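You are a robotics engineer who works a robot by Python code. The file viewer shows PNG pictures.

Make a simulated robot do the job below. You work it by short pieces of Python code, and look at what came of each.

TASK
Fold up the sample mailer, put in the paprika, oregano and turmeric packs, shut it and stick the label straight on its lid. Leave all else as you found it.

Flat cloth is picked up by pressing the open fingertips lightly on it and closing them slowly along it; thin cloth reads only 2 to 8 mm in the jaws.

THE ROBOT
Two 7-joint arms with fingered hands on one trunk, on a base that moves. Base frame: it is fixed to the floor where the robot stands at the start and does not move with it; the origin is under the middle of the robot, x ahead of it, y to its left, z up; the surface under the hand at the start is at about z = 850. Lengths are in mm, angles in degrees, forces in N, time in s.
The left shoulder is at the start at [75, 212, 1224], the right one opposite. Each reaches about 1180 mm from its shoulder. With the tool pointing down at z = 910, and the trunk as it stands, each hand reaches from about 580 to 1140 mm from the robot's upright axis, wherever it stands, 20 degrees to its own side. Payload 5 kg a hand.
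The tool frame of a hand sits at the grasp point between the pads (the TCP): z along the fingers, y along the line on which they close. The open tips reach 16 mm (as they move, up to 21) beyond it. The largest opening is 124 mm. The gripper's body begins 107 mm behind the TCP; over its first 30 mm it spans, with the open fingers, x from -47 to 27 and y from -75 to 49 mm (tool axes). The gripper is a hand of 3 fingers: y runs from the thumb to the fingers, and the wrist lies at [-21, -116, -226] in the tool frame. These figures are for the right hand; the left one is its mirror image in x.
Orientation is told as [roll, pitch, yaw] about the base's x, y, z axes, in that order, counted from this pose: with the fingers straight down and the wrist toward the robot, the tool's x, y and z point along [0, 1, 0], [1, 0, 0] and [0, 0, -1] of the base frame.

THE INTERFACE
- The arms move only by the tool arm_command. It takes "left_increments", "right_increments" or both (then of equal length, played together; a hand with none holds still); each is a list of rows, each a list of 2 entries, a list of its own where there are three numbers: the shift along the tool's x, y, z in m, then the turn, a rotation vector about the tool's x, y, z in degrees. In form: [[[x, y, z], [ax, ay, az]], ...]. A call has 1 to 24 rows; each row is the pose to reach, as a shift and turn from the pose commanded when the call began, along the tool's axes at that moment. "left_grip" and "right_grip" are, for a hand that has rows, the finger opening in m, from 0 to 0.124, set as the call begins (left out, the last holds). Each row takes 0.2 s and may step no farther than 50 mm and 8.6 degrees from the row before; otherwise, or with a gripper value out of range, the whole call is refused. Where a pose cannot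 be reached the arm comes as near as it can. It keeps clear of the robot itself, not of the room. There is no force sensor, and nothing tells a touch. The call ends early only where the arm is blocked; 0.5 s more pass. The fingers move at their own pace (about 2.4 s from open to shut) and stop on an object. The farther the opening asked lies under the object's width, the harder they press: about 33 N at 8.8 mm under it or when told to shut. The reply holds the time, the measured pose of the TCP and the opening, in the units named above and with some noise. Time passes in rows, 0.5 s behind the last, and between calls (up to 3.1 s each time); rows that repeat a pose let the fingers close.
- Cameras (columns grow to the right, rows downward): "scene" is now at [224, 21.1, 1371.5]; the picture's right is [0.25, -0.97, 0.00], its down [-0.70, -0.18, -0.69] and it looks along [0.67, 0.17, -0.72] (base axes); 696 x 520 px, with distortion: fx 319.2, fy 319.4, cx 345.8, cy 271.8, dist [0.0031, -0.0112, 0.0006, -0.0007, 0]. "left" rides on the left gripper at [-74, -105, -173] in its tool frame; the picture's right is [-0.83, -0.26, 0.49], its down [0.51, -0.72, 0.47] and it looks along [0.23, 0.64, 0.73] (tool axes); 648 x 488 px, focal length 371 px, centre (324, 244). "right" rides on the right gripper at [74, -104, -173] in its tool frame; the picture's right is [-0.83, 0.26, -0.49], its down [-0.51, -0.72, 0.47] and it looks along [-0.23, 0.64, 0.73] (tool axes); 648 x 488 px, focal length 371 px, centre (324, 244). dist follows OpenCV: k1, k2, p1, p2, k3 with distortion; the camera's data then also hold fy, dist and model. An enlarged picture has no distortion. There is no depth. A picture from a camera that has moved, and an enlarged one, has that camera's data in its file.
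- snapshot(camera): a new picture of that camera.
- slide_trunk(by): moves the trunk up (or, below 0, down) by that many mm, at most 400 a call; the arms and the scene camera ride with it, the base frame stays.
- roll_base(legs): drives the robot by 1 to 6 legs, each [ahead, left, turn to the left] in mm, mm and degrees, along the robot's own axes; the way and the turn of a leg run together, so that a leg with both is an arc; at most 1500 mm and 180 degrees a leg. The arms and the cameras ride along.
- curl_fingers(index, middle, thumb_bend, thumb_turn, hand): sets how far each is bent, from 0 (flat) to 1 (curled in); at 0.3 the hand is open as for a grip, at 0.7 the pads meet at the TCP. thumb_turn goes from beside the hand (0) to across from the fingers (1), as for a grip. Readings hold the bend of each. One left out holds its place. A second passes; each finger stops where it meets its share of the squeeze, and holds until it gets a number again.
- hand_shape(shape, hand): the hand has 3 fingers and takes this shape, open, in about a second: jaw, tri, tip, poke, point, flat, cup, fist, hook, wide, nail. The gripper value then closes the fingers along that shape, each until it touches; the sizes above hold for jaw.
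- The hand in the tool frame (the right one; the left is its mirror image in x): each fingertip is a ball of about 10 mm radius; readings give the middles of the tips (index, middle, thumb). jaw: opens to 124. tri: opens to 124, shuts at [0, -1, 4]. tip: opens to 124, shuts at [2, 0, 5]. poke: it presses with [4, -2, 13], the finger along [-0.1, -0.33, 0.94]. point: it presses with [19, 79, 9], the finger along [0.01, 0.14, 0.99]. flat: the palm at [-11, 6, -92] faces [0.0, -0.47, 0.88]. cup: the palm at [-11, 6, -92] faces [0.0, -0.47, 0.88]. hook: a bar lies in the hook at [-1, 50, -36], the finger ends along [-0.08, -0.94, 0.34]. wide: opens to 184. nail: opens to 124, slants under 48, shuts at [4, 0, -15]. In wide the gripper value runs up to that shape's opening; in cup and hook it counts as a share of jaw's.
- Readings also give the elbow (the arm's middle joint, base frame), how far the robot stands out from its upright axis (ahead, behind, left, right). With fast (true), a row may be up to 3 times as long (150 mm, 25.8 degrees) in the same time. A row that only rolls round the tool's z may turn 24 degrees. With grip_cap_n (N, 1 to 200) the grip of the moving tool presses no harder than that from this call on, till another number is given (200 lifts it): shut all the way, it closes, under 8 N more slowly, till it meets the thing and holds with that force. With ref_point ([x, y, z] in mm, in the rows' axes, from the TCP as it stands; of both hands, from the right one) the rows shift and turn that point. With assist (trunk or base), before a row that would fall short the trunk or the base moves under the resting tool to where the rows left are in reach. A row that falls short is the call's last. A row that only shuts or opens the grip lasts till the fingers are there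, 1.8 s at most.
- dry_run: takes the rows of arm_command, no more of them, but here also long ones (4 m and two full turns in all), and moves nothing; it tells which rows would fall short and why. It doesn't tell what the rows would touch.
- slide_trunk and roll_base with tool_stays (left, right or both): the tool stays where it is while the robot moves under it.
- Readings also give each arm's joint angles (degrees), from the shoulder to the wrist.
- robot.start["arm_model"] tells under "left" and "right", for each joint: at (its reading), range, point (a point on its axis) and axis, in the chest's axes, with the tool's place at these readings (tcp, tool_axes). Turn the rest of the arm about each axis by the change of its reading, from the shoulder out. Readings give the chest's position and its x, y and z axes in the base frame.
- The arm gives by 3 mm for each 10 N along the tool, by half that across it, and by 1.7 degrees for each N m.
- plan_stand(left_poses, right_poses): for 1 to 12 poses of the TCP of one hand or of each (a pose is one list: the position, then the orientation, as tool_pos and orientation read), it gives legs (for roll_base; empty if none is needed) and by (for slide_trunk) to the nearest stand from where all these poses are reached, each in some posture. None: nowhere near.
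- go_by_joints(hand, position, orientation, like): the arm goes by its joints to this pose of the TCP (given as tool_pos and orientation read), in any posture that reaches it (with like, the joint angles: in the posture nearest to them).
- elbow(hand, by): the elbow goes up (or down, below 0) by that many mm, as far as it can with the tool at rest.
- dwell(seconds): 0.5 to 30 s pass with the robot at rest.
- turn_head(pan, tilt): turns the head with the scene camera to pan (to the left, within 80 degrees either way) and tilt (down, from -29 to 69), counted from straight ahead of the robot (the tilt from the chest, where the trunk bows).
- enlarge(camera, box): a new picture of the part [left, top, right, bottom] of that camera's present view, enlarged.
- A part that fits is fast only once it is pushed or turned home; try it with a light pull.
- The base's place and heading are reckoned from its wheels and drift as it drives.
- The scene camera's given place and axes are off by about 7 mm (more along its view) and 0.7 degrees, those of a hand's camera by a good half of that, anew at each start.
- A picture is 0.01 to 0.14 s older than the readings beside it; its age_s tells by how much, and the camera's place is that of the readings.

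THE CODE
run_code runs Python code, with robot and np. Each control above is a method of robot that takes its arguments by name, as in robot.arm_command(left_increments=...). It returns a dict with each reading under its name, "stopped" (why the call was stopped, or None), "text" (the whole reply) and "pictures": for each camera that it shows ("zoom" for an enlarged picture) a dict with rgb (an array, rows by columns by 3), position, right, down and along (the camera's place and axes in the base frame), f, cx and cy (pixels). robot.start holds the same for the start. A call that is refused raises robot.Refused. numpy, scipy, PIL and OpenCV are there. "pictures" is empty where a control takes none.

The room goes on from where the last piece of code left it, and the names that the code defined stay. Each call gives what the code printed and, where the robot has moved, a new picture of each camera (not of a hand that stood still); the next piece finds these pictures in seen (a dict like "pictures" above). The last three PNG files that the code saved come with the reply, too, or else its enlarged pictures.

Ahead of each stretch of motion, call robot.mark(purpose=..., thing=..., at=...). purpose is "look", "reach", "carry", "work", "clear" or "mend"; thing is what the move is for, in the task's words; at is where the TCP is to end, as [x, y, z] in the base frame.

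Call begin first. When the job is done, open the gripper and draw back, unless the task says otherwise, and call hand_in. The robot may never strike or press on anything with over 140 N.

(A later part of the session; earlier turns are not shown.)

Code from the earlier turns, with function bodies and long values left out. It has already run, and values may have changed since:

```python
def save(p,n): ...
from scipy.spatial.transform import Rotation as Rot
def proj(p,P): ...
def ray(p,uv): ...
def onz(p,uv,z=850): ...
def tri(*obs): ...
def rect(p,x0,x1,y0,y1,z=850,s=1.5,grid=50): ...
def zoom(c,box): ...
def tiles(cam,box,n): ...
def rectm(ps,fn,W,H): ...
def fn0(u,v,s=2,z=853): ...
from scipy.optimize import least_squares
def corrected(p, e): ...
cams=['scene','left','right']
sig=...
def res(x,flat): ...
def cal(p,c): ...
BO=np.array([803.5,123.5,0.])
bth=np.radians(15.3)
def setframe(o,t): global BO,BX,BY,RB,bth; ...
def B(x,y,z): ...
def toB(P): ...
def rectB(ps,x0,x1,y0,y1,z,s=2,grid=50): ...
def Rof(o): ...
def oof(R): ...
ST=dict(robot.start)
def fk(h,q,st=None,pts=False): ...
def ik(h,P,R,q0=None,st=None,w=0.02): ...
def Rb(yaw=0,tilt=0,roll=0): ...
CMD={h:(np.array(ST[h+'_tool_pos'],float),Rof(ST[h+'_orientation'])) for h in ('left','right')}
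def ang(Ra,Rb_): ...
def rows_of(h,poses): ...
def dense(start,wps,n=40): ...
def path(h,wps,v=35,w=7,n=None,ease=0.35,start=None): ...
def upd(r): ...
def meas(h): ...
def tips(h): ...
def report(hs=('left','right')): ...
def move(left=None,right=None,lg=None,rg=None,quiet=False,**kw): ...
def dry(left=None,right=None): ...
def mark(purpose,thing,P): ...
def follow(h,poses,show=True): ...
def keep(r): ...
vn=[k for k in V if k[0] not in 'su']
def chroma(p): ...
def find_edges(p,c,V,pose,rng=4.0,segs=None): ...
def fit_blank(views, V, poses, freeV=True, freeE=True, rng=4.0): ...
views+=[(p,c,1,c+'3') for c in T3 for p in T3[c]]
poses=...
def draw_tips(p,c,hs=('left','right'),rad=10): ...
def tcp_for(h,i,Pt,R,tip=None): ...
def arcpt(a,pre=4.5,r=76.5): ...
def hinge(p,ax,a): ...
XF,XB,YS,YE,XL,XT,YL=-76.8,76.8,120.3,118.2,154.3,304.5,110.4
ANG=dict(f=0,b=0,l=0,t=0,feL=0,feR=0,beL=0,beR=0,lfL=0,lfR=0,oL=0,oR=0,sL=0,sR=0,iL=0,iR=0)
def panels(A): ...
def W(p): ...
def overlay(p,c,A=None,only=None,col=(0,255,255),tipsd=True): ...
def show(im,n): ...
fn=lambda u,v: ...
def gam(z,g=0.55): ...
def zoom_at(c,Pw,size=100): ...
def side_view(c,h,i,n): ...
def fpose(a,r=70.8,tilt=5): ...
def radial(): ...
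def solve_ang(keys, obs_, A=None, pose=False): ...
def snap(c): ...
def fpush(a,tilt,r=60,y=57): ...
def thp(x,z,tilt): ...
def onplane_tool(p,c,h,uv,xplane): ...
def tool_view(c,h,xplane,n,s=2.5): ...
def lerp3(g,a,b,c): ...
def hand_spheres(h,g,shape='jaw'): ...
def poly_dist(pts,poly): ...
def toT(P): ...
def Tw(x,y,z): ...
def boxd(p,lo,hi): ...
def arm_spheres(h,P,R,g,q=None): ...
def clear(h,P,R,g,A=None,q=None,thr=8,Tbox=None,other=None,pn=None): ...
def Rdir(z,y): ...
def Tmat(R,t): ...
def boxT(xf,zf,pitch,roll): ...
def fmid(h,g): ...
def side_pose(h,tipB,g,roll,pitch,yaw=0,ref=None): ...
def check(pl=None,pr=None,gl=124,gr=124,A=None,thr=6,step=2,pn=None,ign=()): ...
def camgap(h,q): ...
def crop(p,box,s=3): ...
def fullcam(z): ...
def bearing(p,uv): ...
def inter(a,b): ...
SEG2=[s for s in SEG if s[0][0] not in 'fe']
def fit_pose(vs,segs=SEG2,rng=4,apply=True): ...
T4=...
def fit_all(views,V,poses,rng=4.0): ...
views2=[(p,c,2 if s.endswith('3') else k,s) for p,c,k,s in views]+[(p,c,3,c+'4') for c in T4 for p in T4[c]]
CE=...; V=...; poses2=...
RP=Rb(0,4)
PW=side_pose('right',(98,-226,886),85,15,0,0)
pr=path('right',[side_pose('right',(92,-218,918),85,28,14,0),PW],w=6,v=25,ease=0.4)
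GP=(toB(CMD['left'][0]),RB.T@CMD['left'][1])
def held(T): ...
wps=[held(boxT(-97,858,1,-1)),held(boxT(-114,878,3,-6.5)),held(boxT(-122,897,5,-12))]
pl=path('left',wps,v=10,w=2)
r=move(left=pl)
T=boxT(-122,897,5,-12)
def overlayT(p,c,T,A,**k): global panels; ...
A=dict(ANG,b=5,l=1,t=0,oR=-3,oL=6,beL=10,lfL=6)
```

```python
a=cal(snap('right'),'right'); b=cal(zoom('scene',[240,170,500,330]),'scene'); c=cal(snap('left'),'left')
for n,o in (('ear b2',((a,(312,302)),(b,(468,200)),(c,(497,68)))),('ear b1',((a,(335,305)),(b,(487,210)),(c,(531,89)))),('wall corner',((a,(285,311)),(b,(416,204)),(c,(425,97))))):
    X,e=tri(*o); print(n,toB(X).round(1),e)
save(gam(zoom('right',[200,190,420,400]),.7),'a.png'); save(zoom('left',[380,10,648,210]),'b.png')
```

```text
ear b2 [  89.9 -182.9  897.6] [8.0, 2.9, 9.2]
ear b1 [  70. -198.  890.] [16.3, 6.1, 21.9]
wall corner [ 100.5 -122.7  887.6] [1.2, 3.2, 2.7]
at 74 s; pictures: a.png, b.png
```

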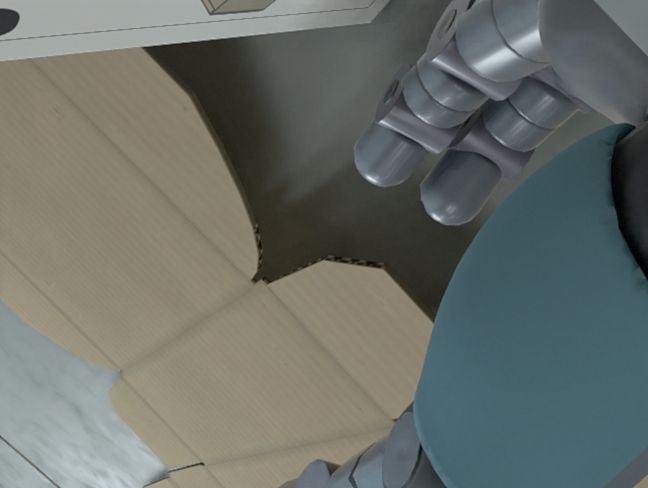

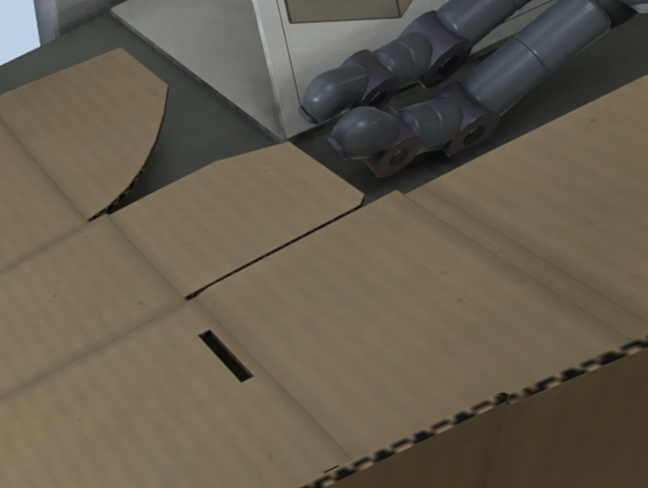

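```python
pl=path('left',[held(boxT(-120,921,7,-14))],v=8,w=2)
pr=path('right',[side_pose('right',(92,-222,874),85,15,0,0)],n=len(pl))
mark('work','sample mailer',pl[-1][0])
r=move(left=pl,right=pr)
za=zoom('right',[200,190,420,400]); zb=zoom('left',[380,10,648,210])
save(gam(za,.7),'a.png'); save(zb,'b.png')
```

```text
left tcpB [-117.5   47.5  967. ] err [-0.7  0.2  1.1] 0.3 grip 0.4 jaw tipsT [[-8.1, 6.4, 5.3], [14.5, 7.5, 3.5], [0.3, -11.4, 3.1]]
   tipsB [[-111.4, 38.2, 963.5], [-110.1, 60.6, 959.7], [-129.0, 47.2, 964.5]] q [36.9, 13.4, -42.2, 117.5, 12.9, -93.8, 53.2] elbowB [-450.  430.  958.]
right tcpB [  83.3 -227.9  932.1] err [ 0.9 -1.3  6.8] 2.6 grip 84.4 jaw tipsT [[8.9, 52.7, 5.0], [-15.4, 51.1, 5.4], [-0.1, -53.9, 4.3]]
   tipsB [[106.9, -224.5, 884.0], [83.2, -224.4, 878.6], [67.7, -222.0, 983.5]] q [49.4, 20.4, 17.2, 51.5, 57.1, -103.3, 64.8] elbowB [-363. -257. 1042.]
at 76 s; pictures: scene, right, left, a.png, b.png
```

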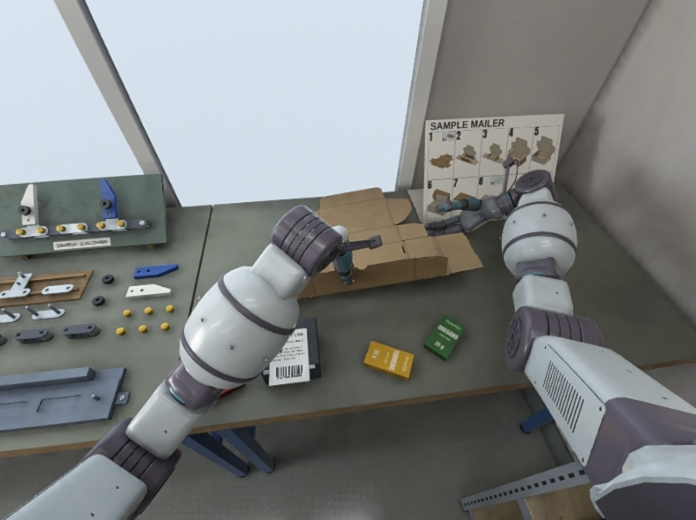

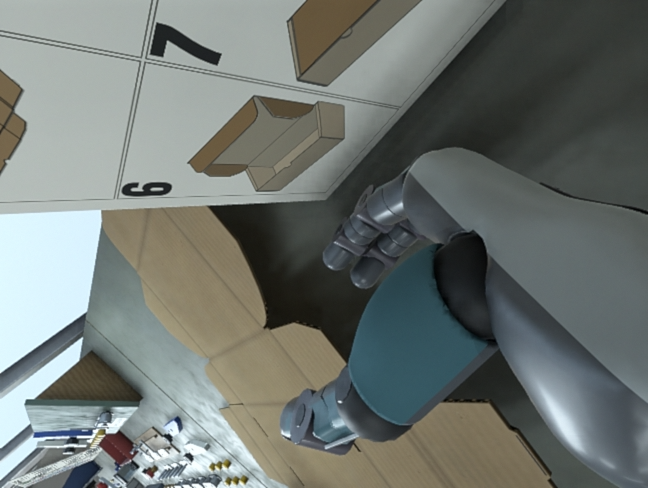

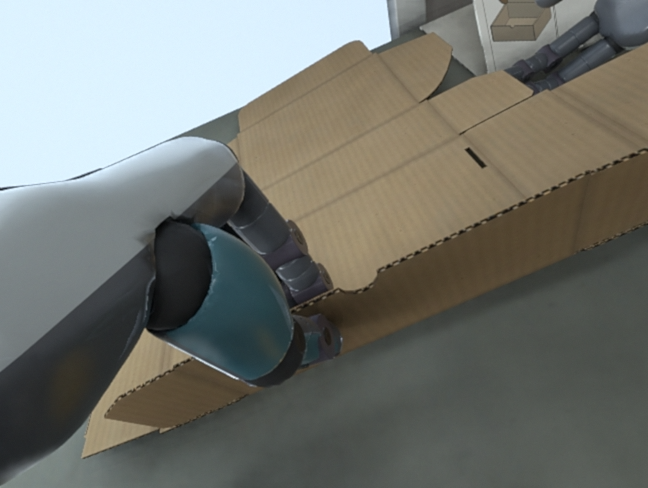

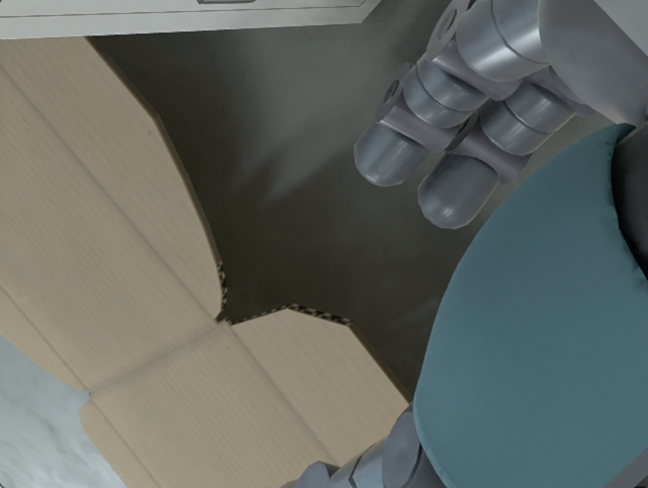

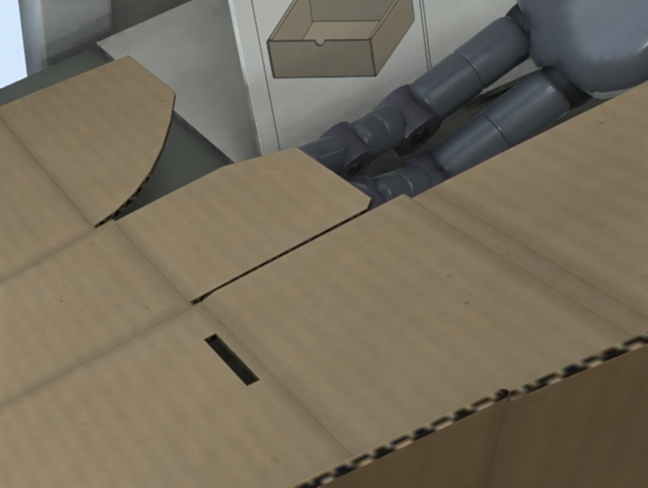

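```python
a=cal(za,'right'); c=cal(zb,'left')
for n,o in (('wall corner',((a,(226,322)),(c,(116,220)))),('ear b2',((a,(290,309)),(c,(225,167)))),('ear b1',((a,(350,325)),(c,(297,149))))):
    X,e=tri(*o); print(n,toB(X).round(1),e)
def hand_spheres(h,g,shape='jaw'):
    m=1 if h=='right' else -1; S=[]
    def cap(n,a,b,r0,r1=None):
        a=np.array(a,float);b=np.array(b,float); r1=r0 if r1 is None else r1; k=max(2,int(np.linalg.norm(b-a)/6)+1)
        for t in np.linspace(0,1,k):
            p=a+(b-a)*t; S.append((n,p[0]*m,p[1],p[2],r0+(r1-r0)*t))
    tip=lerp3(g,(10,5),(37,4.6),(71.5,4.5))
    for n,x0,x1,mcp,pip,dip in (('index',8,8.3,(33,-87),lerp3(g,(35,-33),(50,-36),(65,-40)),lerp3(g,(22,-9),(44,-11),(69,-15))),('middle',-19,-16,(38,-90),lerp3(g,(50,-36),(63,-38),(78,-42)),lerp3(g,(29,-10),(51,-13),(76,-18)))):
        cap(n,(x0,*mcp),(x0,*pip),11.5); cap(n,(x0,*pip),(x1,*dip),11); cap(n+'_tip',(x1,*dip),(x1,*tip),10.3,10)
    tm=lerp3(g,(-42,-63),(-51,-65),(-58,-66)); ti=lerp3(g,(-25,-26),(-45,-27),(-72,-32)); tt=lerp3(g,(-11,4),(-38,3.8),(-72,2))
    cap('thumb_base',(0,-35,-118),(0,*tm),21,16); cap('thumb',(0,*tm),(0,*ti),12.5); cap('thumb_tip',(0,*ti),(0,*tt),11.5,10.5)
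    for x in (6,-10,-26): cap('palm',(x,-50,-152),(x,26,-97),19)
    cap('wrist',(-21,-66,-172),(-21,-83,-184),40); cap('wrist',(-21,-83,-184),(-21,-116,-226),45,52)
    cap('cam',(74,-104,-178),(74,-104,-178.1),22); cap('cam',(74,-104,-180),(10,-75,-180),10)
    return np.array([s[0] for s in S]),np.array([s[1:4] for s in S]),np.array([s[4] for s in S])
print(clear('right',*meas('right'),85,thr=25,pn={'x':np.array([[0,0,0],[1,0,0],[0,1,0.]])}))
```

```text
wall corner [  98.4 -126.   907.8] [1.0, 1.0]
ear b2 [  90.9 -171.9  916. ] [0.3, 0.3]
ear b1 [  77.6 -194.9  920.7] [0.4, 0.4]
{'index_tip/table': 22.0, 'middle/table': -0.0, 'middle_tip/table': 9.0, 'index/table': 20.0}
at 76 s; pictures: none, as the robot has not moved
```

```python
pr=path('right',[side_pose('right',(92,-215,884),85,15,2,0),side_pose('right',(92,-165,883),85,15,2,0),side_pose('right',(90,-114,883),85,15,2,0)],v=20)
mark('reach','sample mailer back wall',pr[-1][0])
r=move(right=pr)
za=zoom('right',[200,190,420,400]); zb=zoom('left',[380,10,648,210])
show(draw_tips(gam(za,.7),'right'),'a'); show(draw_tips(zb,'left'),'b')
```

```text
right tcpB [  78.8 -116.7  935.2] err [-1.6  0.1  0.8] 0.2 grip 85.1 jaw tipsT [[8.9, 52.7, 5.0], [-15.9, 52.4, 4.8], [-0.1, -53.9, 4.3]]
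   tipsB [[101.1, -113.3, 886.5], [77.1, -113.7, 880.3], [64.6, -110.7, 987.0]] q [43.8, 13.3, 14.2, 65.3, 56.7, -101.7, 75.7] elbowB [-389. -201.  999.]
at 78 s; pictures: scene, right, a.png, b.png
```

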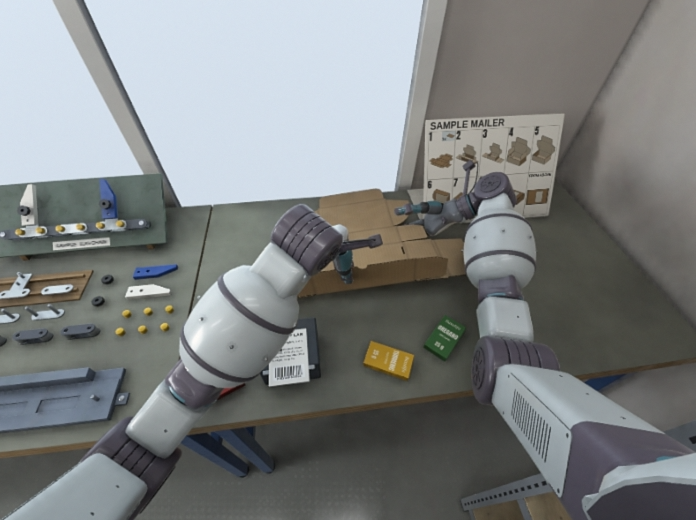

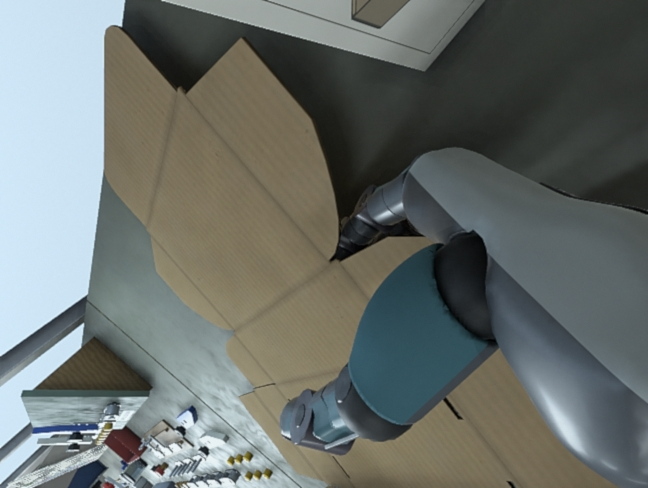

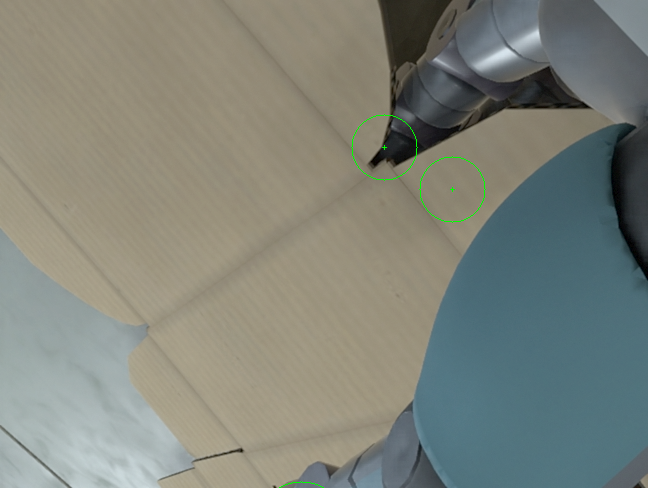

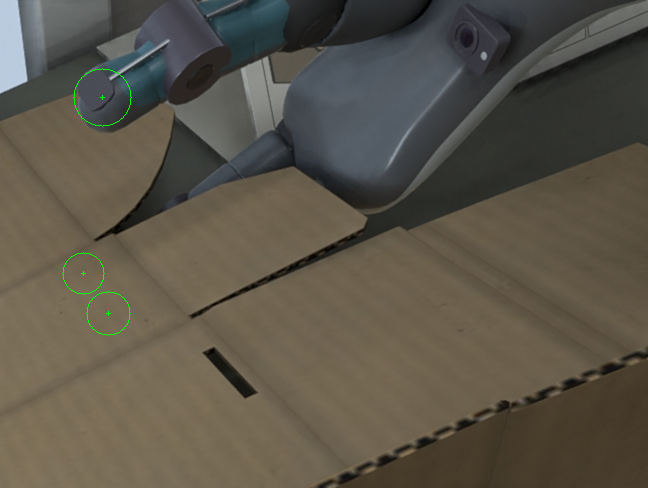

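```python
def sh(T,dy): T=T.copy(); T[1,3]+=dy; return T
pl=path('left',[held(sh(boxT(-122,885,2,-7),-2)),held(sh(boxT(-122,852,-4,0),-4))],v=12,w=2.5)
mark('work','sample mailer',pl[-1][0])
r=move(left=pl)
za=zoom('right',[200,190,420,400]); zb=zoom('left',[380,10,648,210])
show(draw_tips(gam(za,.7),'right'),'a'); show(draw_tips(zb,'left'),'b'); report(('right',))
```

```text
left tcpB [-130.2   31.3  908.5] err [-0.8  0.3  1.9] 0.2 grip 0.4 jaw tipsT [[-9.8, 6.1, 5.9], [14.5, 7.5, 3.5], [-3.0, -11.1, 3.7]]
   tipsB [[-123.3, 21.5, 903.5], [-122.2, 45.8, 906.1], [-140.6, 28.3, 903.3]] q [36.1, 13.3, -56.1, 115.1, -8.6, -93.0, 55.8] elbowB [-458.  418.  950.]
right tcpB [  78.3 -116.5  934.9] err [-2.1  0.3  0.5] 0.3 grip 86.3 jaw tipsT [[8.4, 52.5, 5.0], [-15.6, 52.0, 4.8], [-0.1, -53.9, 4.3]]
   tipsB [[100.2, -113.2, 886.3], [77.0, -113.6, 880.5], [64.0, -110.3, 986.7]] q [43.8, 13.3, 14.1, 65.4, 56.7, -101.7, 75.7] elbowB [-389. -201.  998.]
at 82 s; pictures: scene, left, a.png, b.png
```

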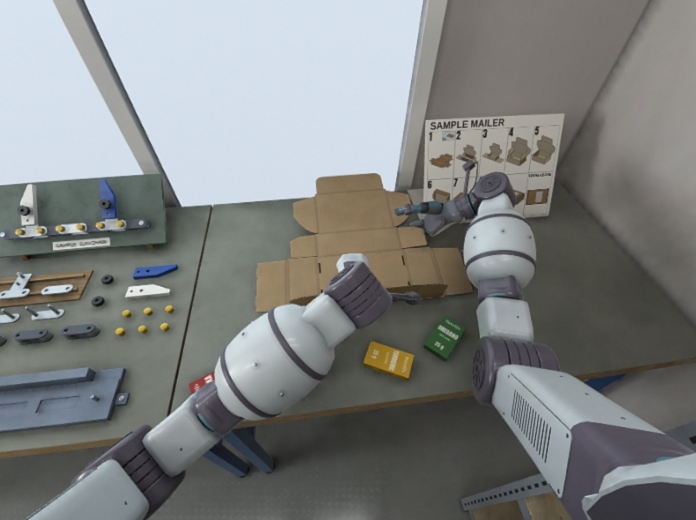

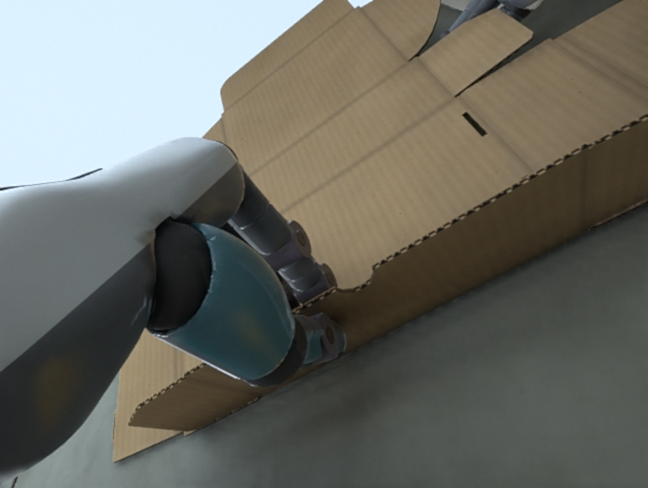

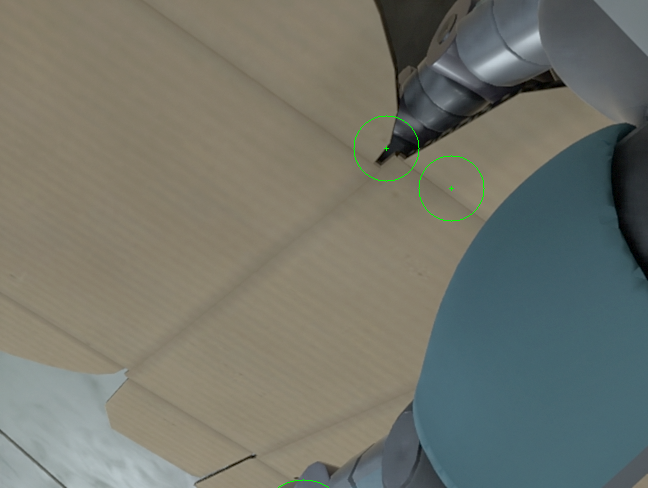

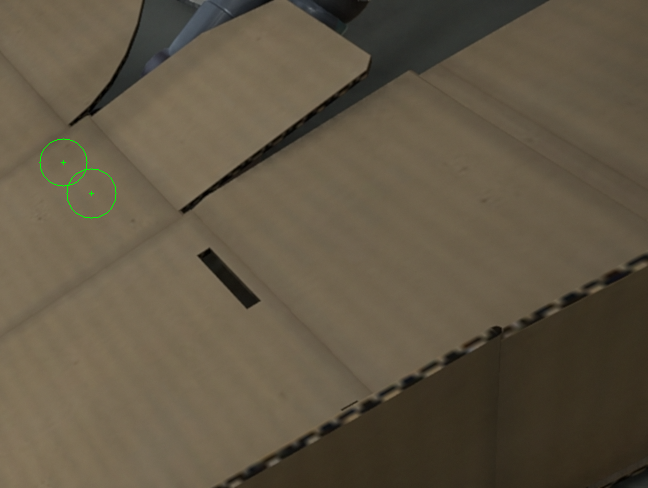

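```python
X,e=tri((cal(za,'right'),(398,152)),(cal(zb,'left'),(90,114))); print(toB(X).round(1),e)
R_=Rb(0,0)
mark('work','sample mailer base',B(-94,30,862))
P0=CMD['left'][0]
pl=[CMD['left']]*3+path('left',[(B(-118,30,910),Rb(0,4)),(B(-97,30,900),R_),(B(-94,30,885),R_),(B(-94,30,863),R_)],v=8)
r=move(left=pl,lg=124,grip_cap_n=200)
za=zoom('right',[200,190,420,400]); 
show(draw_tips(gam(za,.7),'right'),'a'); report(('right',))
```

```text
[  98.6 -128.6  898.5] [1.1, 1.1]
left tcpB [-95.2  30.5 870.2] err [-1.2  0.5  7.2] 1.8 grip 115.8 jaw tipsT [[-9.1, 71.3, 3.8], [14.3, 73.1, 3.8], [0.1, -71.9, 2.1]]
   tipsB [[-23.8, 21.3, 868.7], [-22.0, 44.7, 868.7], [-167.0, 30.6, 865.8]] q [37.7, 11.2, -52.9, 106.1, -2.1, -90.0, 53.2] elbowB [-444.  407.  953.]
right tcpB [  77.8 -116.8  933.4] err [-2.6  0.  -1. ] 0.6 grip 88.2 jaw tipsT [[8.4, 52.5, 5.0], [-13.9, 54.6, 6.3], [-0.1, -53.9, 4.3]]
   tipsB [[99.9, -113.8, 884.8], [78.9, -112.9, 876.8], [63.4, -110.2, 985.1]] q [43.7, 13.3, 13.9, 65.6, 56.4, -101.5, 75.6] elbowB [-390. -204. 1000.]
at 90 s; pictures: scene, left, a.png
```

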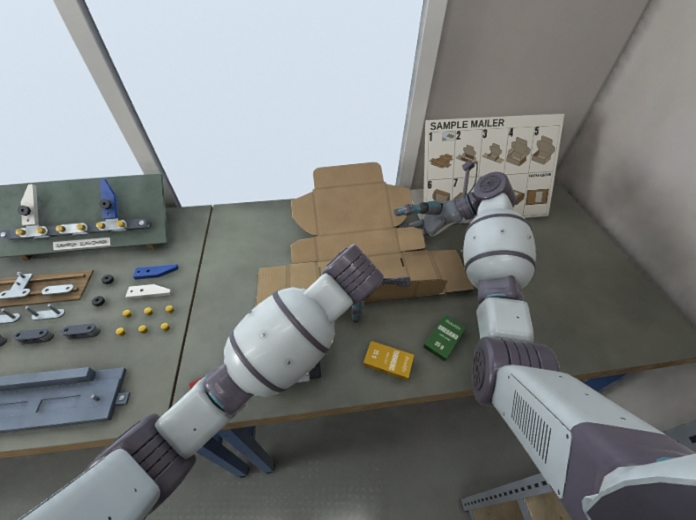

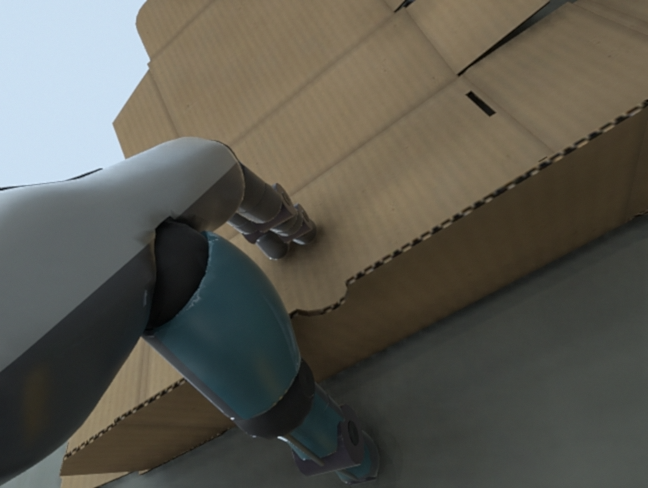

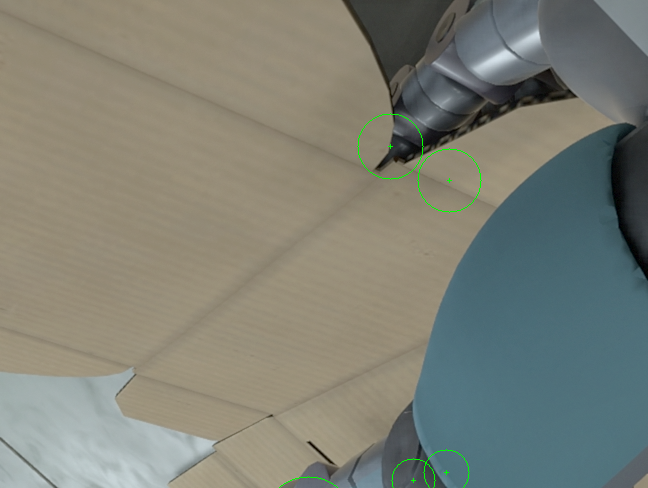

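```python
zb=zoom('left',[370,0,648,208]); save(gam(zb,.8),'a.png')
zs=zoom('scene',[240,150,490,335]); save(gam(zs,.8),'b.png')
zr=snap('right'); save(gam(zr,.8),'c.png')
```

```text
at 93 s; pictures: a.png, b.png, c.png
```

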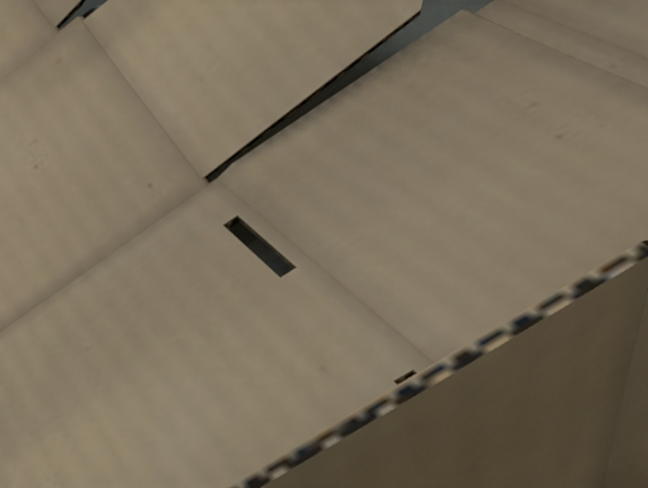

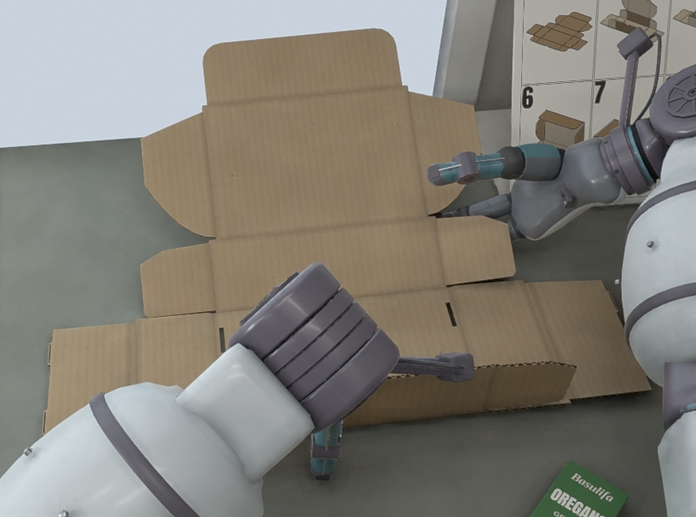

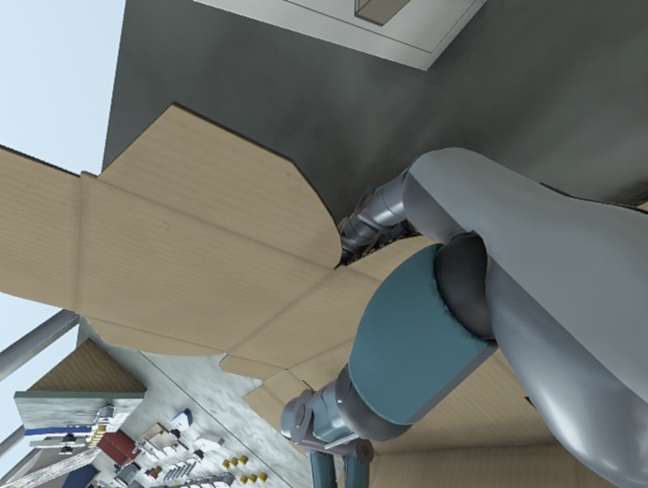

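```python
def fit6(obs_,keys,A=None,x0=(0,0,0),flat=False):
    A=dict(A or ANG)
    def Tof(x):
        if flat: return Tmat(Rot.from_euler('z',x[2],degrees=True).as_matrix(),[x[0],x[1],0])
        R=Rot.from_euler('xyz',[x[4],x[5],x[2]],degrees=True).as_matrix(); c=np.array([0,0,851.]); return Tmat(R,c-R@c+[x[0],x[1],x[3]])
    A0=dict(A)
    def f(x):
        A.update({k:v for k,v in zip(keys,x[6:])}); pn=panels(A); T=Tof(x); r=[]
        for p,c,n,i,uv in obs_:
            pt=pn[n][i] if np.isscalar(i) else pn[n][list(i)].mean(0)
            r.append((proj(cal(p,c),W(T[:3,:3]@pt+T[:3,3]))-uv))
        r.append(x[3:6]*(1 if flat else 1e-3)); r.append([(A[k]-A0[k])*0.01 for k in keys])
        return np.concatenate(r)
    s=least_squares(f,list(x0)+[0,0,0]+[A[k] for k in keys],loss='soft_l1',f_scale=2); f(s.x)
    print(dict(zip(['x','y','yaw','z','roll','pitch']+keys,s.x.round(1).tolist())),'res',np.hypot(*s.fun[:2*len(obs_)].reshape(-1,2).T).round(0).tolist())
    return Tof(s.x),dict(A),s.x
o=[(zs,'scene',*k) for k in (('l',2,(202,106)),('l',1,(408,87)),('b',2,(209,241)),('b',1,(436,218)),('b',3,(216,312)),('b',0,(446,286)),('iL',10,(53,330)),('iR',10,(601,280)),('iR',1,(649,391)),('oL',2,(135,320)),('oR',2,(522,281)),('f',0,(489,410)),('f',1,(493,367)))]
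o+=[(zb,'left',*k) for k in (('b',0,(206,179)),('b',1,(84,17)),('oR',2,(465,10)),('beR',4,(420,10)))]
o+=[(zr,'right',*k) for k in (('l',1,(81,172)),('l',2,(79,315)),('b',2,(222,356)))]
T,A,x=fit6(o,['b','l','oL','oR','f','beR'],dict(ANG,b=30),(-45,-5,0))
show(overlayT(zs,'scene',T,A),'a')
```

```text
{'x': -50.4, 'y': -7.4, 'yaw': -0.5, 'z': 9.8, 'roll': -2.5, 'pitch': -1.5, 'b': 22.7, 'l': 4.4, 'oL': 1.7, 'oR': -3.9, 'f': 85.6, 'beR': -3.4} res [2.0, 3.0, 1.0, 2.0, 1.0, 1.0, 2.0, 0.0, 3.0, 2.0, 2.0, 4.0, 6.0, 2.0, 5.0, 1.0, 1.0, 1.0, 3.0, 6.0]
at 93 s; pictures: a.png
```

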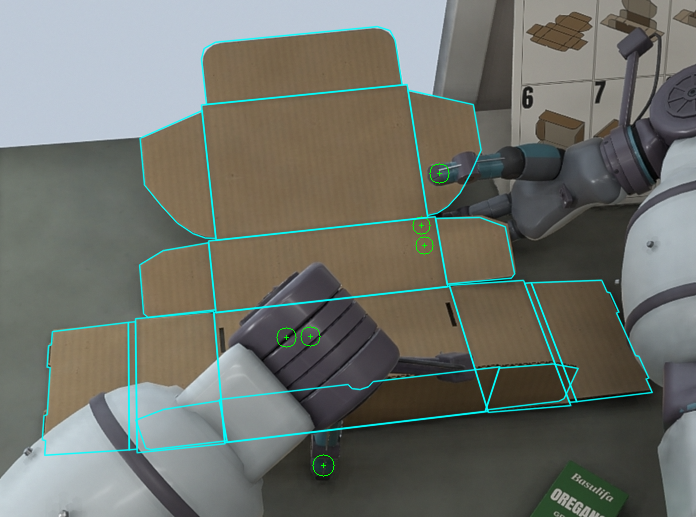

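```python
def reframe(x): setframe(B(x[0],x[1],0),bth+np.radians(x[2]))
reframe(x); ANG['b']=35
def midref(g): return np.array([-16,np.interp(g,[0,55,124],[10,37,71.9]),4.8])
def bpose(a,g,roll,pitch,r=60,y=-107,yaw=0):
    t=np.radians(a); return side_pose('right',(XB+r*np.cos(t)+12*np.sin(t),y,851+r*np.sin(t)-12*np.cos(t)),g,roll,pitch,yaw,ref=midref(g))
q=ST['right_joint angles']
for a,g,roll,pitch in ((40,85,17,2),(55,80,32,6),(70,70,48,11),(85,62,62,16),(98,60,72,20),(120,60,82,24),(138,60,86,26),(138,50,80,30),(138,60,70,26)):
    P_,R_=bpose(a,g,roll,pitch); q,e,er=ik('right',P_,R_,q)
    print(a,g,roll,q.round(0),round(e,1),clear('right',P_,R_,g,A=dict(ANG,b=a),q=q,thr=8,other=arm_spheres('left',*meas('left'),124,ST['left_joint angles'])))
for a in (95,105): print(a,clear('left',*meas('left'),124,A=dict(ANG,b=a),thr=10))
```

```text
40 85 17 [  43.   13.   15.   66.   57. -101.   75.] 0.0 {'middle/table': 3.0, 'middle_tip/b': 2.0, 'middle_tip/beR': 5.0, 'palm/beR': 5.0, 'middle/beR': -9.0}
55 80 32 [ 37.  12.  16.  77.  57. -95.  66.] 0.0 {'middle_tip/b': 2.0, 'middle_tip/beR': 5.0, 'palm/beR': 7.0, 'middle/beR': -6.0}
70 70 48 [ 31.  11.  17.  85.  58. -88.  53.] 0.0 {'middle_tip/b': 2.0, 'middle_tip/beR': 6.0, 'palm/beR': 7.0, 'middle/beR': -1.0}
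85 62 62 [ 27.  11.  17.  90.  61. -83.  40.] 0.0 {'middle_tip/b': 2.0, 'middle_tip/beR': 6.0, 'middle/beR': 7.0}
98 60 72 [ 24.  11.  18.  92.  63. -80.  29.] 0.0 {'middle_tip/b': 2.0, 'middle_tip/beR': 6.0}
120 60 82 [ 21.  11.  19.  95.  66. -77.  18.] 0.0 {'middle_tip/b': 2.0, 'middle_tip/beR': 6.0, 'thumb_base/lfR': 4.0}
138 60 86 [ 18.  10.  19.  97.  68. -77.  12.] 0.0 {'middle_tip/b': 2.0, 'middle_tip/beR': 6.0, 'thumb/lfR': -4.0, 'thumb_base/lfR': -18.0, 'thumb_tip/lfR': 6.0}
138 50 80 [ 19.  11.  17.  99.  60. -78.  21.] 0.0 {'middle_tip/b': 2.0, 'thumb/l': -2.0, 'thumb_tip/l': -4.0, 'middle_tip/beR': 6.0, 'thumb/lfR': -13.0, 'thumb_base/lfR': -12.0, 'thumb_tip/lfR': -7.0}
138 60 70 [ 20.  10.  18. 100.  57. -81.  32.] 0.0 {'middle_tip/b': 2.0, 'thumb/l': -7.0, 'thumb_tip/l': -12.0, 'middle_tip/beR': 6.0, 'thumb/lfR': -11.0, 'thumb_base/lfR': -4.0, 'thumb_tip/lfR': -11.0}
95 {'index_tip/table': 8.0, 'middle_tip/table': 8.0, 'thumb_tip/table': 5.0, 'index_tip/base': 5.0, 'middle_tip/base': 5.0, 'thumb_base/f': 8.0}
105 {'index_tip/table': 8.0, 'middle_tip/table': 8.0, 'thumb_tip/table': 5.0, 'index_tip/base': 5.0, 'middle_tip/base': 5.0, 'thumb_base/f': 8.0}
at 93 s; pictures: none, as the robot has not moved
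```

```python
P,R=CMD['left']
pl=path('left',[(P-[0,0,5],R)],n=3)
wps=[bpose(a,g,ro,pi_) for a,g,ro,pi_ in ((44,85,19,3),(55,75,32,6),(70,66,48,10),(85,64,62,13),(100,64,74,15))]
pr=[CMD['right']]+path('right',wps,v=8,w=4)
mark('work','sample mailer back wall',pr[-1][0])
r=move(pl,pr,rg=64)
zs=zoom('scene',[240,90,520,335]); save(gam(zs,.8),'b.png')
```

```text
left tcpB [-46.3  35.4 865.8] err [-2.4 -1.5  7.8] 2.0 grip 115.7 jaw tipsT [[-9.1, 71.3, 3.8], [15.7, 70.6, 4.8], [-0.7, -72.1, 2.0]]
   tipsB [[25.1, 26.6, 864.5], [24.4, 51.4, 863.5], [-118.3, 34.5, 861.3]] q [37.5, 11.2, -53.1, 105.9, -2.5, -89.4, 53.3] elbowB [-401.  409.  952.]
right tcpB [  41.9 -105.3  939.1] err [-0.8 -0.6 -0.2] 0.7 grip 63.6 jaw tipsT [[9.2, 42.0, 4.8], [-17.0, 42.5, 4.8], [-0.5, -41.8, 3.4]]
   tipsB [[84.8, -101.5, 935.7], [78.3, -108.0, 911.2], [1.4, -99.0, 948.4]] q [22.7, 11.9, 17.6, 90.9, 70.2, -76.2, 26.8] elbowB [-489. -190.  918.]
at 97 s; pictures: scene, right, left, b.png
```

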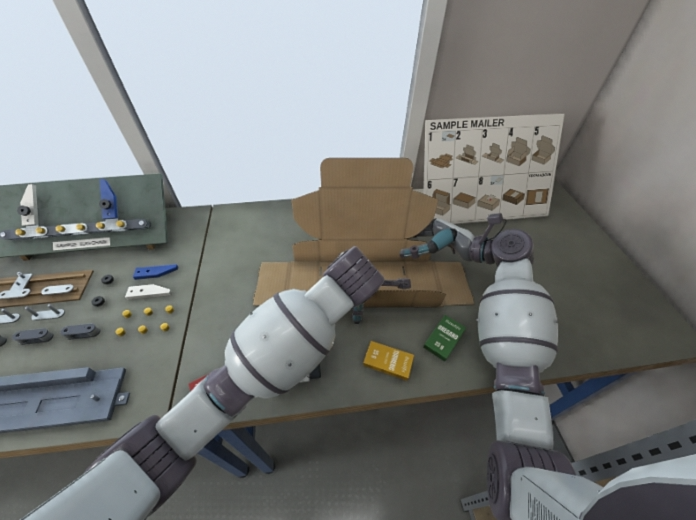

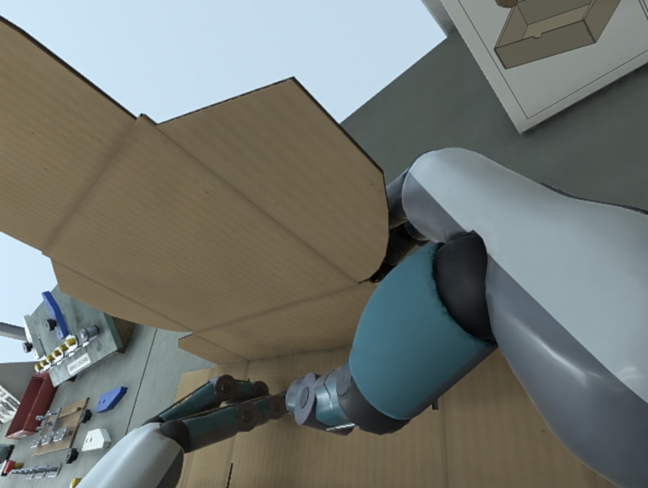

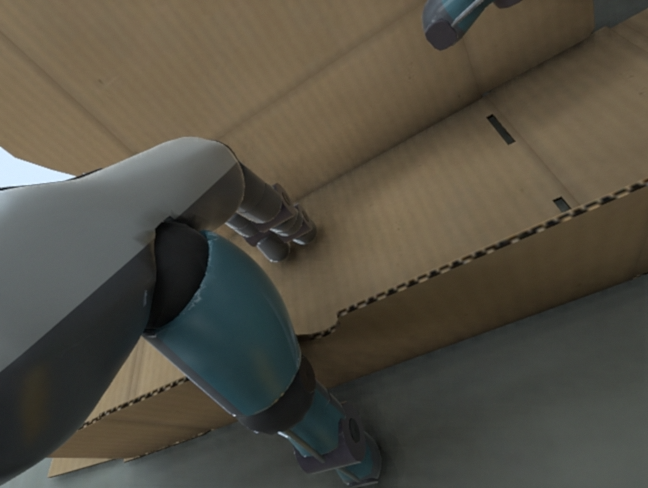

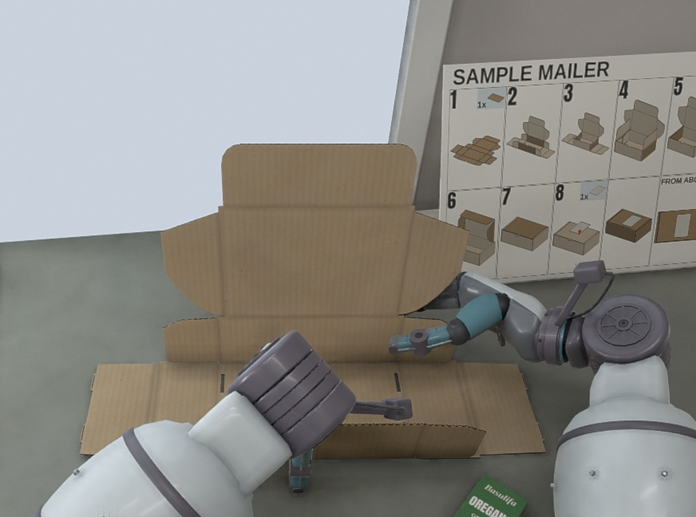

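```python
zl=snap('left'); zr=snap('right')
o=[(zs,'scene',*k) for k in (('l',2,(218,207)),('l',1,(416,206)),('b',2,(218,318)),('b',3,(218,363)),('iL',10,(98,365)),('iL',1,(80,453)),('iR',10,(518,365)),('iR',1,(545,452)),('oL',2,(153,363)),('oR',1,(483,456)),('f',1,(417,425)),('lfL',6,(162,231)),('lfR',6,(467,230)))]
o+=[(zr,'right',*k) for k in (('l',1,(141,117)),('l',2,(44,254)),('lfR',6,(293,79)))]
o+=[(zl,'left',*k) for k in (('b',0,(482,98)),('f',2,(341,315)),('oR',2,(604,29)))]
T,A,x=fit6(o,['b','l','f'],dict(ANG,b=90),(0,0,-4),flat=True)
show(overlayT(zs,'scene',T,A),'a'); show(overlayT(zl,'left',T,A),'b')
```

```text
{'x': -5.8, 'y': 1.5, 'yaw': -6.1, 'z': -0.0, 'roll': -0.0, 'pitch': -0.0, 'b': 85.9, 'l': -6.7, 'f': 84.4} res [1.0, 1.0, 1.0, 3.0, 1.0, 2.0, 2.0, 1.0, 8.0, 3.0, 9.0, 2.0, 4.0, 2.0, 3.0, 2.0, 1.0, 5.0, 1.0]
at 97 s; pictures: a.png, b.png
```

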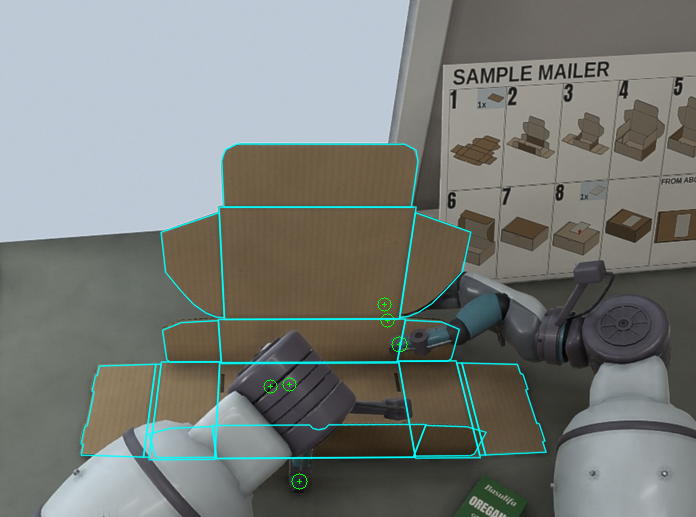

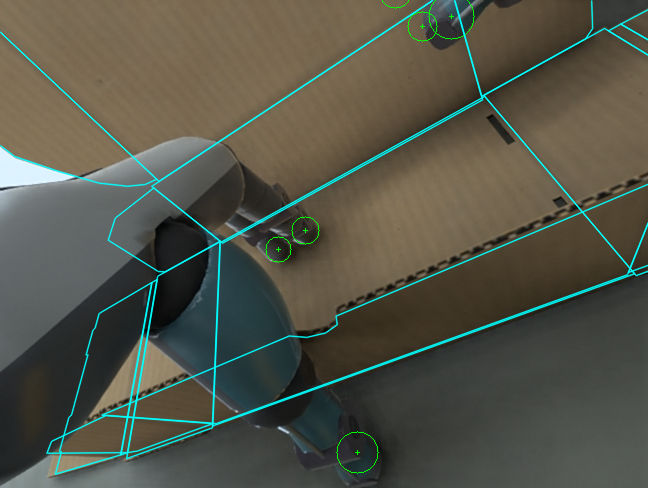

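```python
reframe(x); ANG.update(b=86,l=-3,f=86); report()
RH=Rb(-15,0)
PH_=B(0,222,862)
q=follow('left',path('left',[(PH_,RH)]))
for a in (90,110,125,138): print(a,clear('left',PH_+[0,0,6],RH,96,A=dict(ANG,b=a,l=0),q=q,thr=15))
oth=arm_spheres('left',PH_,RH,96,q)
import itertools
res=[]; qq=np.array(ST['right_joint angles'])
for g,roll,pitch,r_,yaw in itertools.product((64,85),(85,100),(12,20,28),(54,64),(0,-8)):
    P_,R_=bpose(138,g,roll,pitch,r=r_,yaw=yaw); q2,e,er=ik('right',P_,R_,qq)
    c=clear('right',P_,R_,g,A=dict(ANG,b=138,l=0),q=q2,thr=30); c={k:v for k,v in c.items() if not k.startswith(('middle_tip/b','middle/b'))}
    k=min(c,key=c.get); res.append((c[k],k,g,roll,pitch,r_,yaw,round(e,1),{a:b for a,b in c.items() if b<12}))
for z in sorted(res,key=lambda z:-z[0])[:8]: print(z)
```

```text
left tcpB [-43.9  29.5 865.8] err [-2.2 -1.8  7.8] 2.0 grip 115.7 jaw tipsT [[-9.1, 71.3, 3.8], [15.7, 70.6, 4.8], [-0.7, -72.1, 2.0]]
   tipsB [[28.0, 28.2, 864.5], [24.7, 52.8, 863.5], [-115.4, 20.9, 861.3]] q [37.5, 11.2, -53.1, 105.9, -2.5, -89.4, 53.3] elbowB [-436.  363.  952.]
right tcpB [  58.7 -101.1  939.1] err [-0.7 -0.7 -0.2] 0.7 grip 63.6 jaw tipsT [[9.2, 42.0, 4.8], [-17.0, 42.5, 4.8], [-0.5, -41.8, 3.4]]
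   tipsB [[101.0, -92.8, 935.7], [95.2, -100.0, 911.2], [17.8, -99.2, 948.4]] q [22.7, 11.9, 17.6, 90.9, 70.2, -76.2, 26.8] elbowB [-460. -242.  918.]
left worst 0.0 q [ 41.  32. -45. 104.  29. -69.  26.] elbow [-460.  530. 1017.] wrist [-106.  273. 1088.]
90 {'index_tip/table': 3.0, 'middle_tip/table': 3.0, 'thumb_tip/table': 5.0, 'index_tip/beL': 11.0, 'index/beL': 10.0, 'index_tip/oL': 0.0, 'index_tip/sL': 0.0, 'middle_tip/sL': 10.0, 'index_tip/iL': 2.0, 'middle_tip/iL': 0.0, 'thumb_tip/iL': 2.0}
110 {'index_tip/table': 3.0, 'middle_tip/table': 3.0, 'thumb_tip/table': 5.0, 'index_tip/beL': 1.0, 'index/beL': -4.0, 'index_tip/oL': 0.0, 'index_tip/sL': 0.0, 'middle_tip/sL': 10.0, 'index_tip/iL': 2.0, 'middle_tip/iL': 0.0, 'thumb_tip/iL': 2.0}
125 {'index_tip/table': 3.0, 'middle_tip/table': 3.0, 'thumb_tip/table': 5.0, 'index_tip/beL': -3.0, 'index/beL': -3.0, 'index_tip/oL': 0.0, 'index_tip/sL': 0.0, 'middle_tip/sL': 10.0, 'index_tip/iL': 2.0, 'middle_tip/iL': 0.0, 'thumb_tip/iL': 2.0}
138 {'index_tip/table': 3.0, 'middle_tip/table': 3.0, 'thumb_tip/table': 5.0, 'index_tip/beL': -2.0, 'index/beL': 0.0, 'index_tip/oL': 0.0, 'index_tip/sL': 0.0, 'middle_tip/sL': 10.0, 'index_tip/iL': 2.0, 'middle_tip/iL': 0.0, 'thumb_tip/iL': 2.0}
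(6.0, 'thumb/feR', 85, 100, 28, 54, -8, np.float64(0.0), {'thumb_tip/f': 8.0, 'thumb/feR': 6.0, 'thumb_tip/feR': 7.0, 'thumb_base/lfR': 8.0})
(4.0, 'forearm/table', 64, 100, 20, 64, -8, np.float64(0.0), {'forearm/table': 4.0, 'forearm/oregano': 5.0, 'middle_tip/l': 8.0, 'middle_tip/lfR': 10.0, 'thumb_base/lfR': 8.0})
(4.0, 'thumb_base/lfR', 85, 85, 12, 54, -8, np.float64(0.0), {'forearm/table': 5.0, 'forearm/oregano': 6.0, 'thumb_tip/f': 11.0, 'thumb/feR': 10.0, 'thumb_tip/feR': 11.0, 'palm/beR': 8.0, 'thumb/lfR': 9.0, 'thumb_base/lfR': 4.0})
(4.0, 'thumb_tip/f', 85, 85, 12, 64, -8, np.float64(0.0), {'forearm/table': 9.0, 'forearm/oregano': 10.0, 'thumb_tip/f': 4.0, 'middle_tip/l': 8.0, 'thumb/feR': 6.0, 'thumb_tip/feR': 4.0, 'middle_tip/lfR': 9.0, 'thumb/lfR': 9.0, 'thumb_base/lfR': 4.0})
(2.0, 'forearm/table', 85, 85, 12, 54, 0, np.float64(0.0), {'forearm/table': 2.0, 'forearm/oregano': 2.0, 'thumb_tip/f': 8.0, 'thumb/feR': 5.0, 'thumb_base/feR': 8.0, 'thumb_tip/feR': 6.0, 'palm/beR': 10.0, 'thumb_base/lfR': 5.0})
(2.0, 'thumb_tip/f', 85, 85, 12, 64, 0, np.float64(0.0), {'forearm/table': 7.0, 'forearm/oregano': 9.0, 'thumb/f': 8.0, 'thumb_tip/f': 2.0, 'middle_tip/l': 8.0, 'thumb/feR': 2.0, 'thumb_base/feR': 8.0, 'thumb_tip/feR': 2.0, 'middle_tip/lfR': 9.0, 'thumb_base/lfR': 5.0})
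(1.0, 'thumb_base/lfR', 64, 100, 28, 54, -8, np.float64(0.0), {'thumb/lfR': 7.0, 'thumb_base/lfR': 1.0})
(1.0, 'thumb/feR', 85, 100, 28, 54, 0, np.float64(0.0), {'thumb/f': 11.0, 'thumb_tip/f': 5.0, 'thumb/feR': 1.0, 'thumb_base/feR': 2.0, 'thumb_tip/feR': 2.0, 'thumb_base/lfR': 5.0})
at 97 s; pictures: none, as the robot has not moved
```

```python
RH=Rb(-5,-1); PH_=B(0,240,859)
pr=path('right',[bpose(70,64,52,15,y=-104),bpose(54,64,40,14,y=-105)],v=10,w=5)
pl=[CMD['left']]*4+path('left',[(B(-42,32,900),Rb(4,0)),(B(-40,60,950),Rb(2,0)),(B(-15,190,950),RH),(B(0,240,915),RH),(B(0,240,874),RH)],v=38)+path('left',[(PH_,RH)],v=7,start=(B(0,240,874),RH))
check(pl,pr,gl=[124,110,100,100],gr=64,A=dict(ANG,b=58),ign=('middle_tip/b',),step=1)
mark('reach','sample mailer left wing',PH_)
r=move(pl,pr,lg=104)
zs=zoom('scene',[240,90,520,335]); show(overlay(zs,'scene',dict(ANG,b=56)),'b')
```

```text
n 18 {'L:index_tip/table': (-7.0, 1), 'L:middle_tip/table': (-7.0, 1), 'L:thumb_tip/table': (-5.0, 1), 'L:index_tip/base': (-10.0, 0), 'L:thumb/f': (4.0, 2), 'L:thumb_base/f': (-3.0, 0), 'R:middle/b': (-11.0, 1), 'R:index_tip/l': (-10.0, 4), 'R:middle/l': (-1.0, 0), 'R:middle_tip/l': (-0.0, 0), 'R:index/l': (-9.0, 3), 'R:middle/beR': (-12.0, 0), 'R:index_tip/lfR': (-10.0, 3), 'R:middle/lfR': (-1.0, 0), 'R:middle_tip/lfR': (0.0, 0), 'R:index/lfR': (-12.0, 3), 'R:index_tip/b': (-4.0, 4), 'R:index/b': (-1.0, 3), 'R:index_tip/beR': (2.0, 4), 'R:index/beR': (2.0, 3), 'R:palm/beR': (4.0, 8), 'L:index_tip/iL': (-10.0, 17), 'L:middle_tip/iL': (-10.0, 17), 'L:thumb_tip/iL': (-6.0, 17)}
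   left [37.0, 29.0, -39.0, 105.0, 22.0, -75.0, 31.0] elbow [-473.  506.  993.]
   right [30.0, 13.0, 14.0, 88.0, 53.0, -87.0, 66.0] elbow [-406. -241.  941.]
left tcpB [-5.000e-01  2.380e+02  8.679e+02] err [-0.5 -2.   8.9] 1.8 grip 101.9 jaw tipsT [[-8.1, 60.4, 5.3], [15.1, 60.8, 4.9], [0.3, -63.7, 2.6]]
   tipsB [[59.0, 224.7, 863.4], [61.4, 247.8, 863.9], [-63.9, 243.8, 864.4]] q [36.2, 29.0, -38.7, 106.2, 20.4, -74.0, 31.1] elbowB [-479.  506.  991.]
right tcpB [107.8 -99.2 934.5] err [ 0.5  0.2 -0. ] 0.3 grip 63.6 jaw tipsT [[9.2, 42.0, 4.8], [-17.0, 42.5, 4.8], [-0.5, -41.8, 3.4]]
   tipsB [[142.0, -101.0, 908.0], [122.3, -105.2, 891.2], [80.5, -88.2, 964.3]] q [29.8, 13.4, 12.9, 88.4, 53.2, -86.0, 66.2] elbowB [-408. -244.  941.]
at 102 s; pictures: scene, right, left, b.png
```

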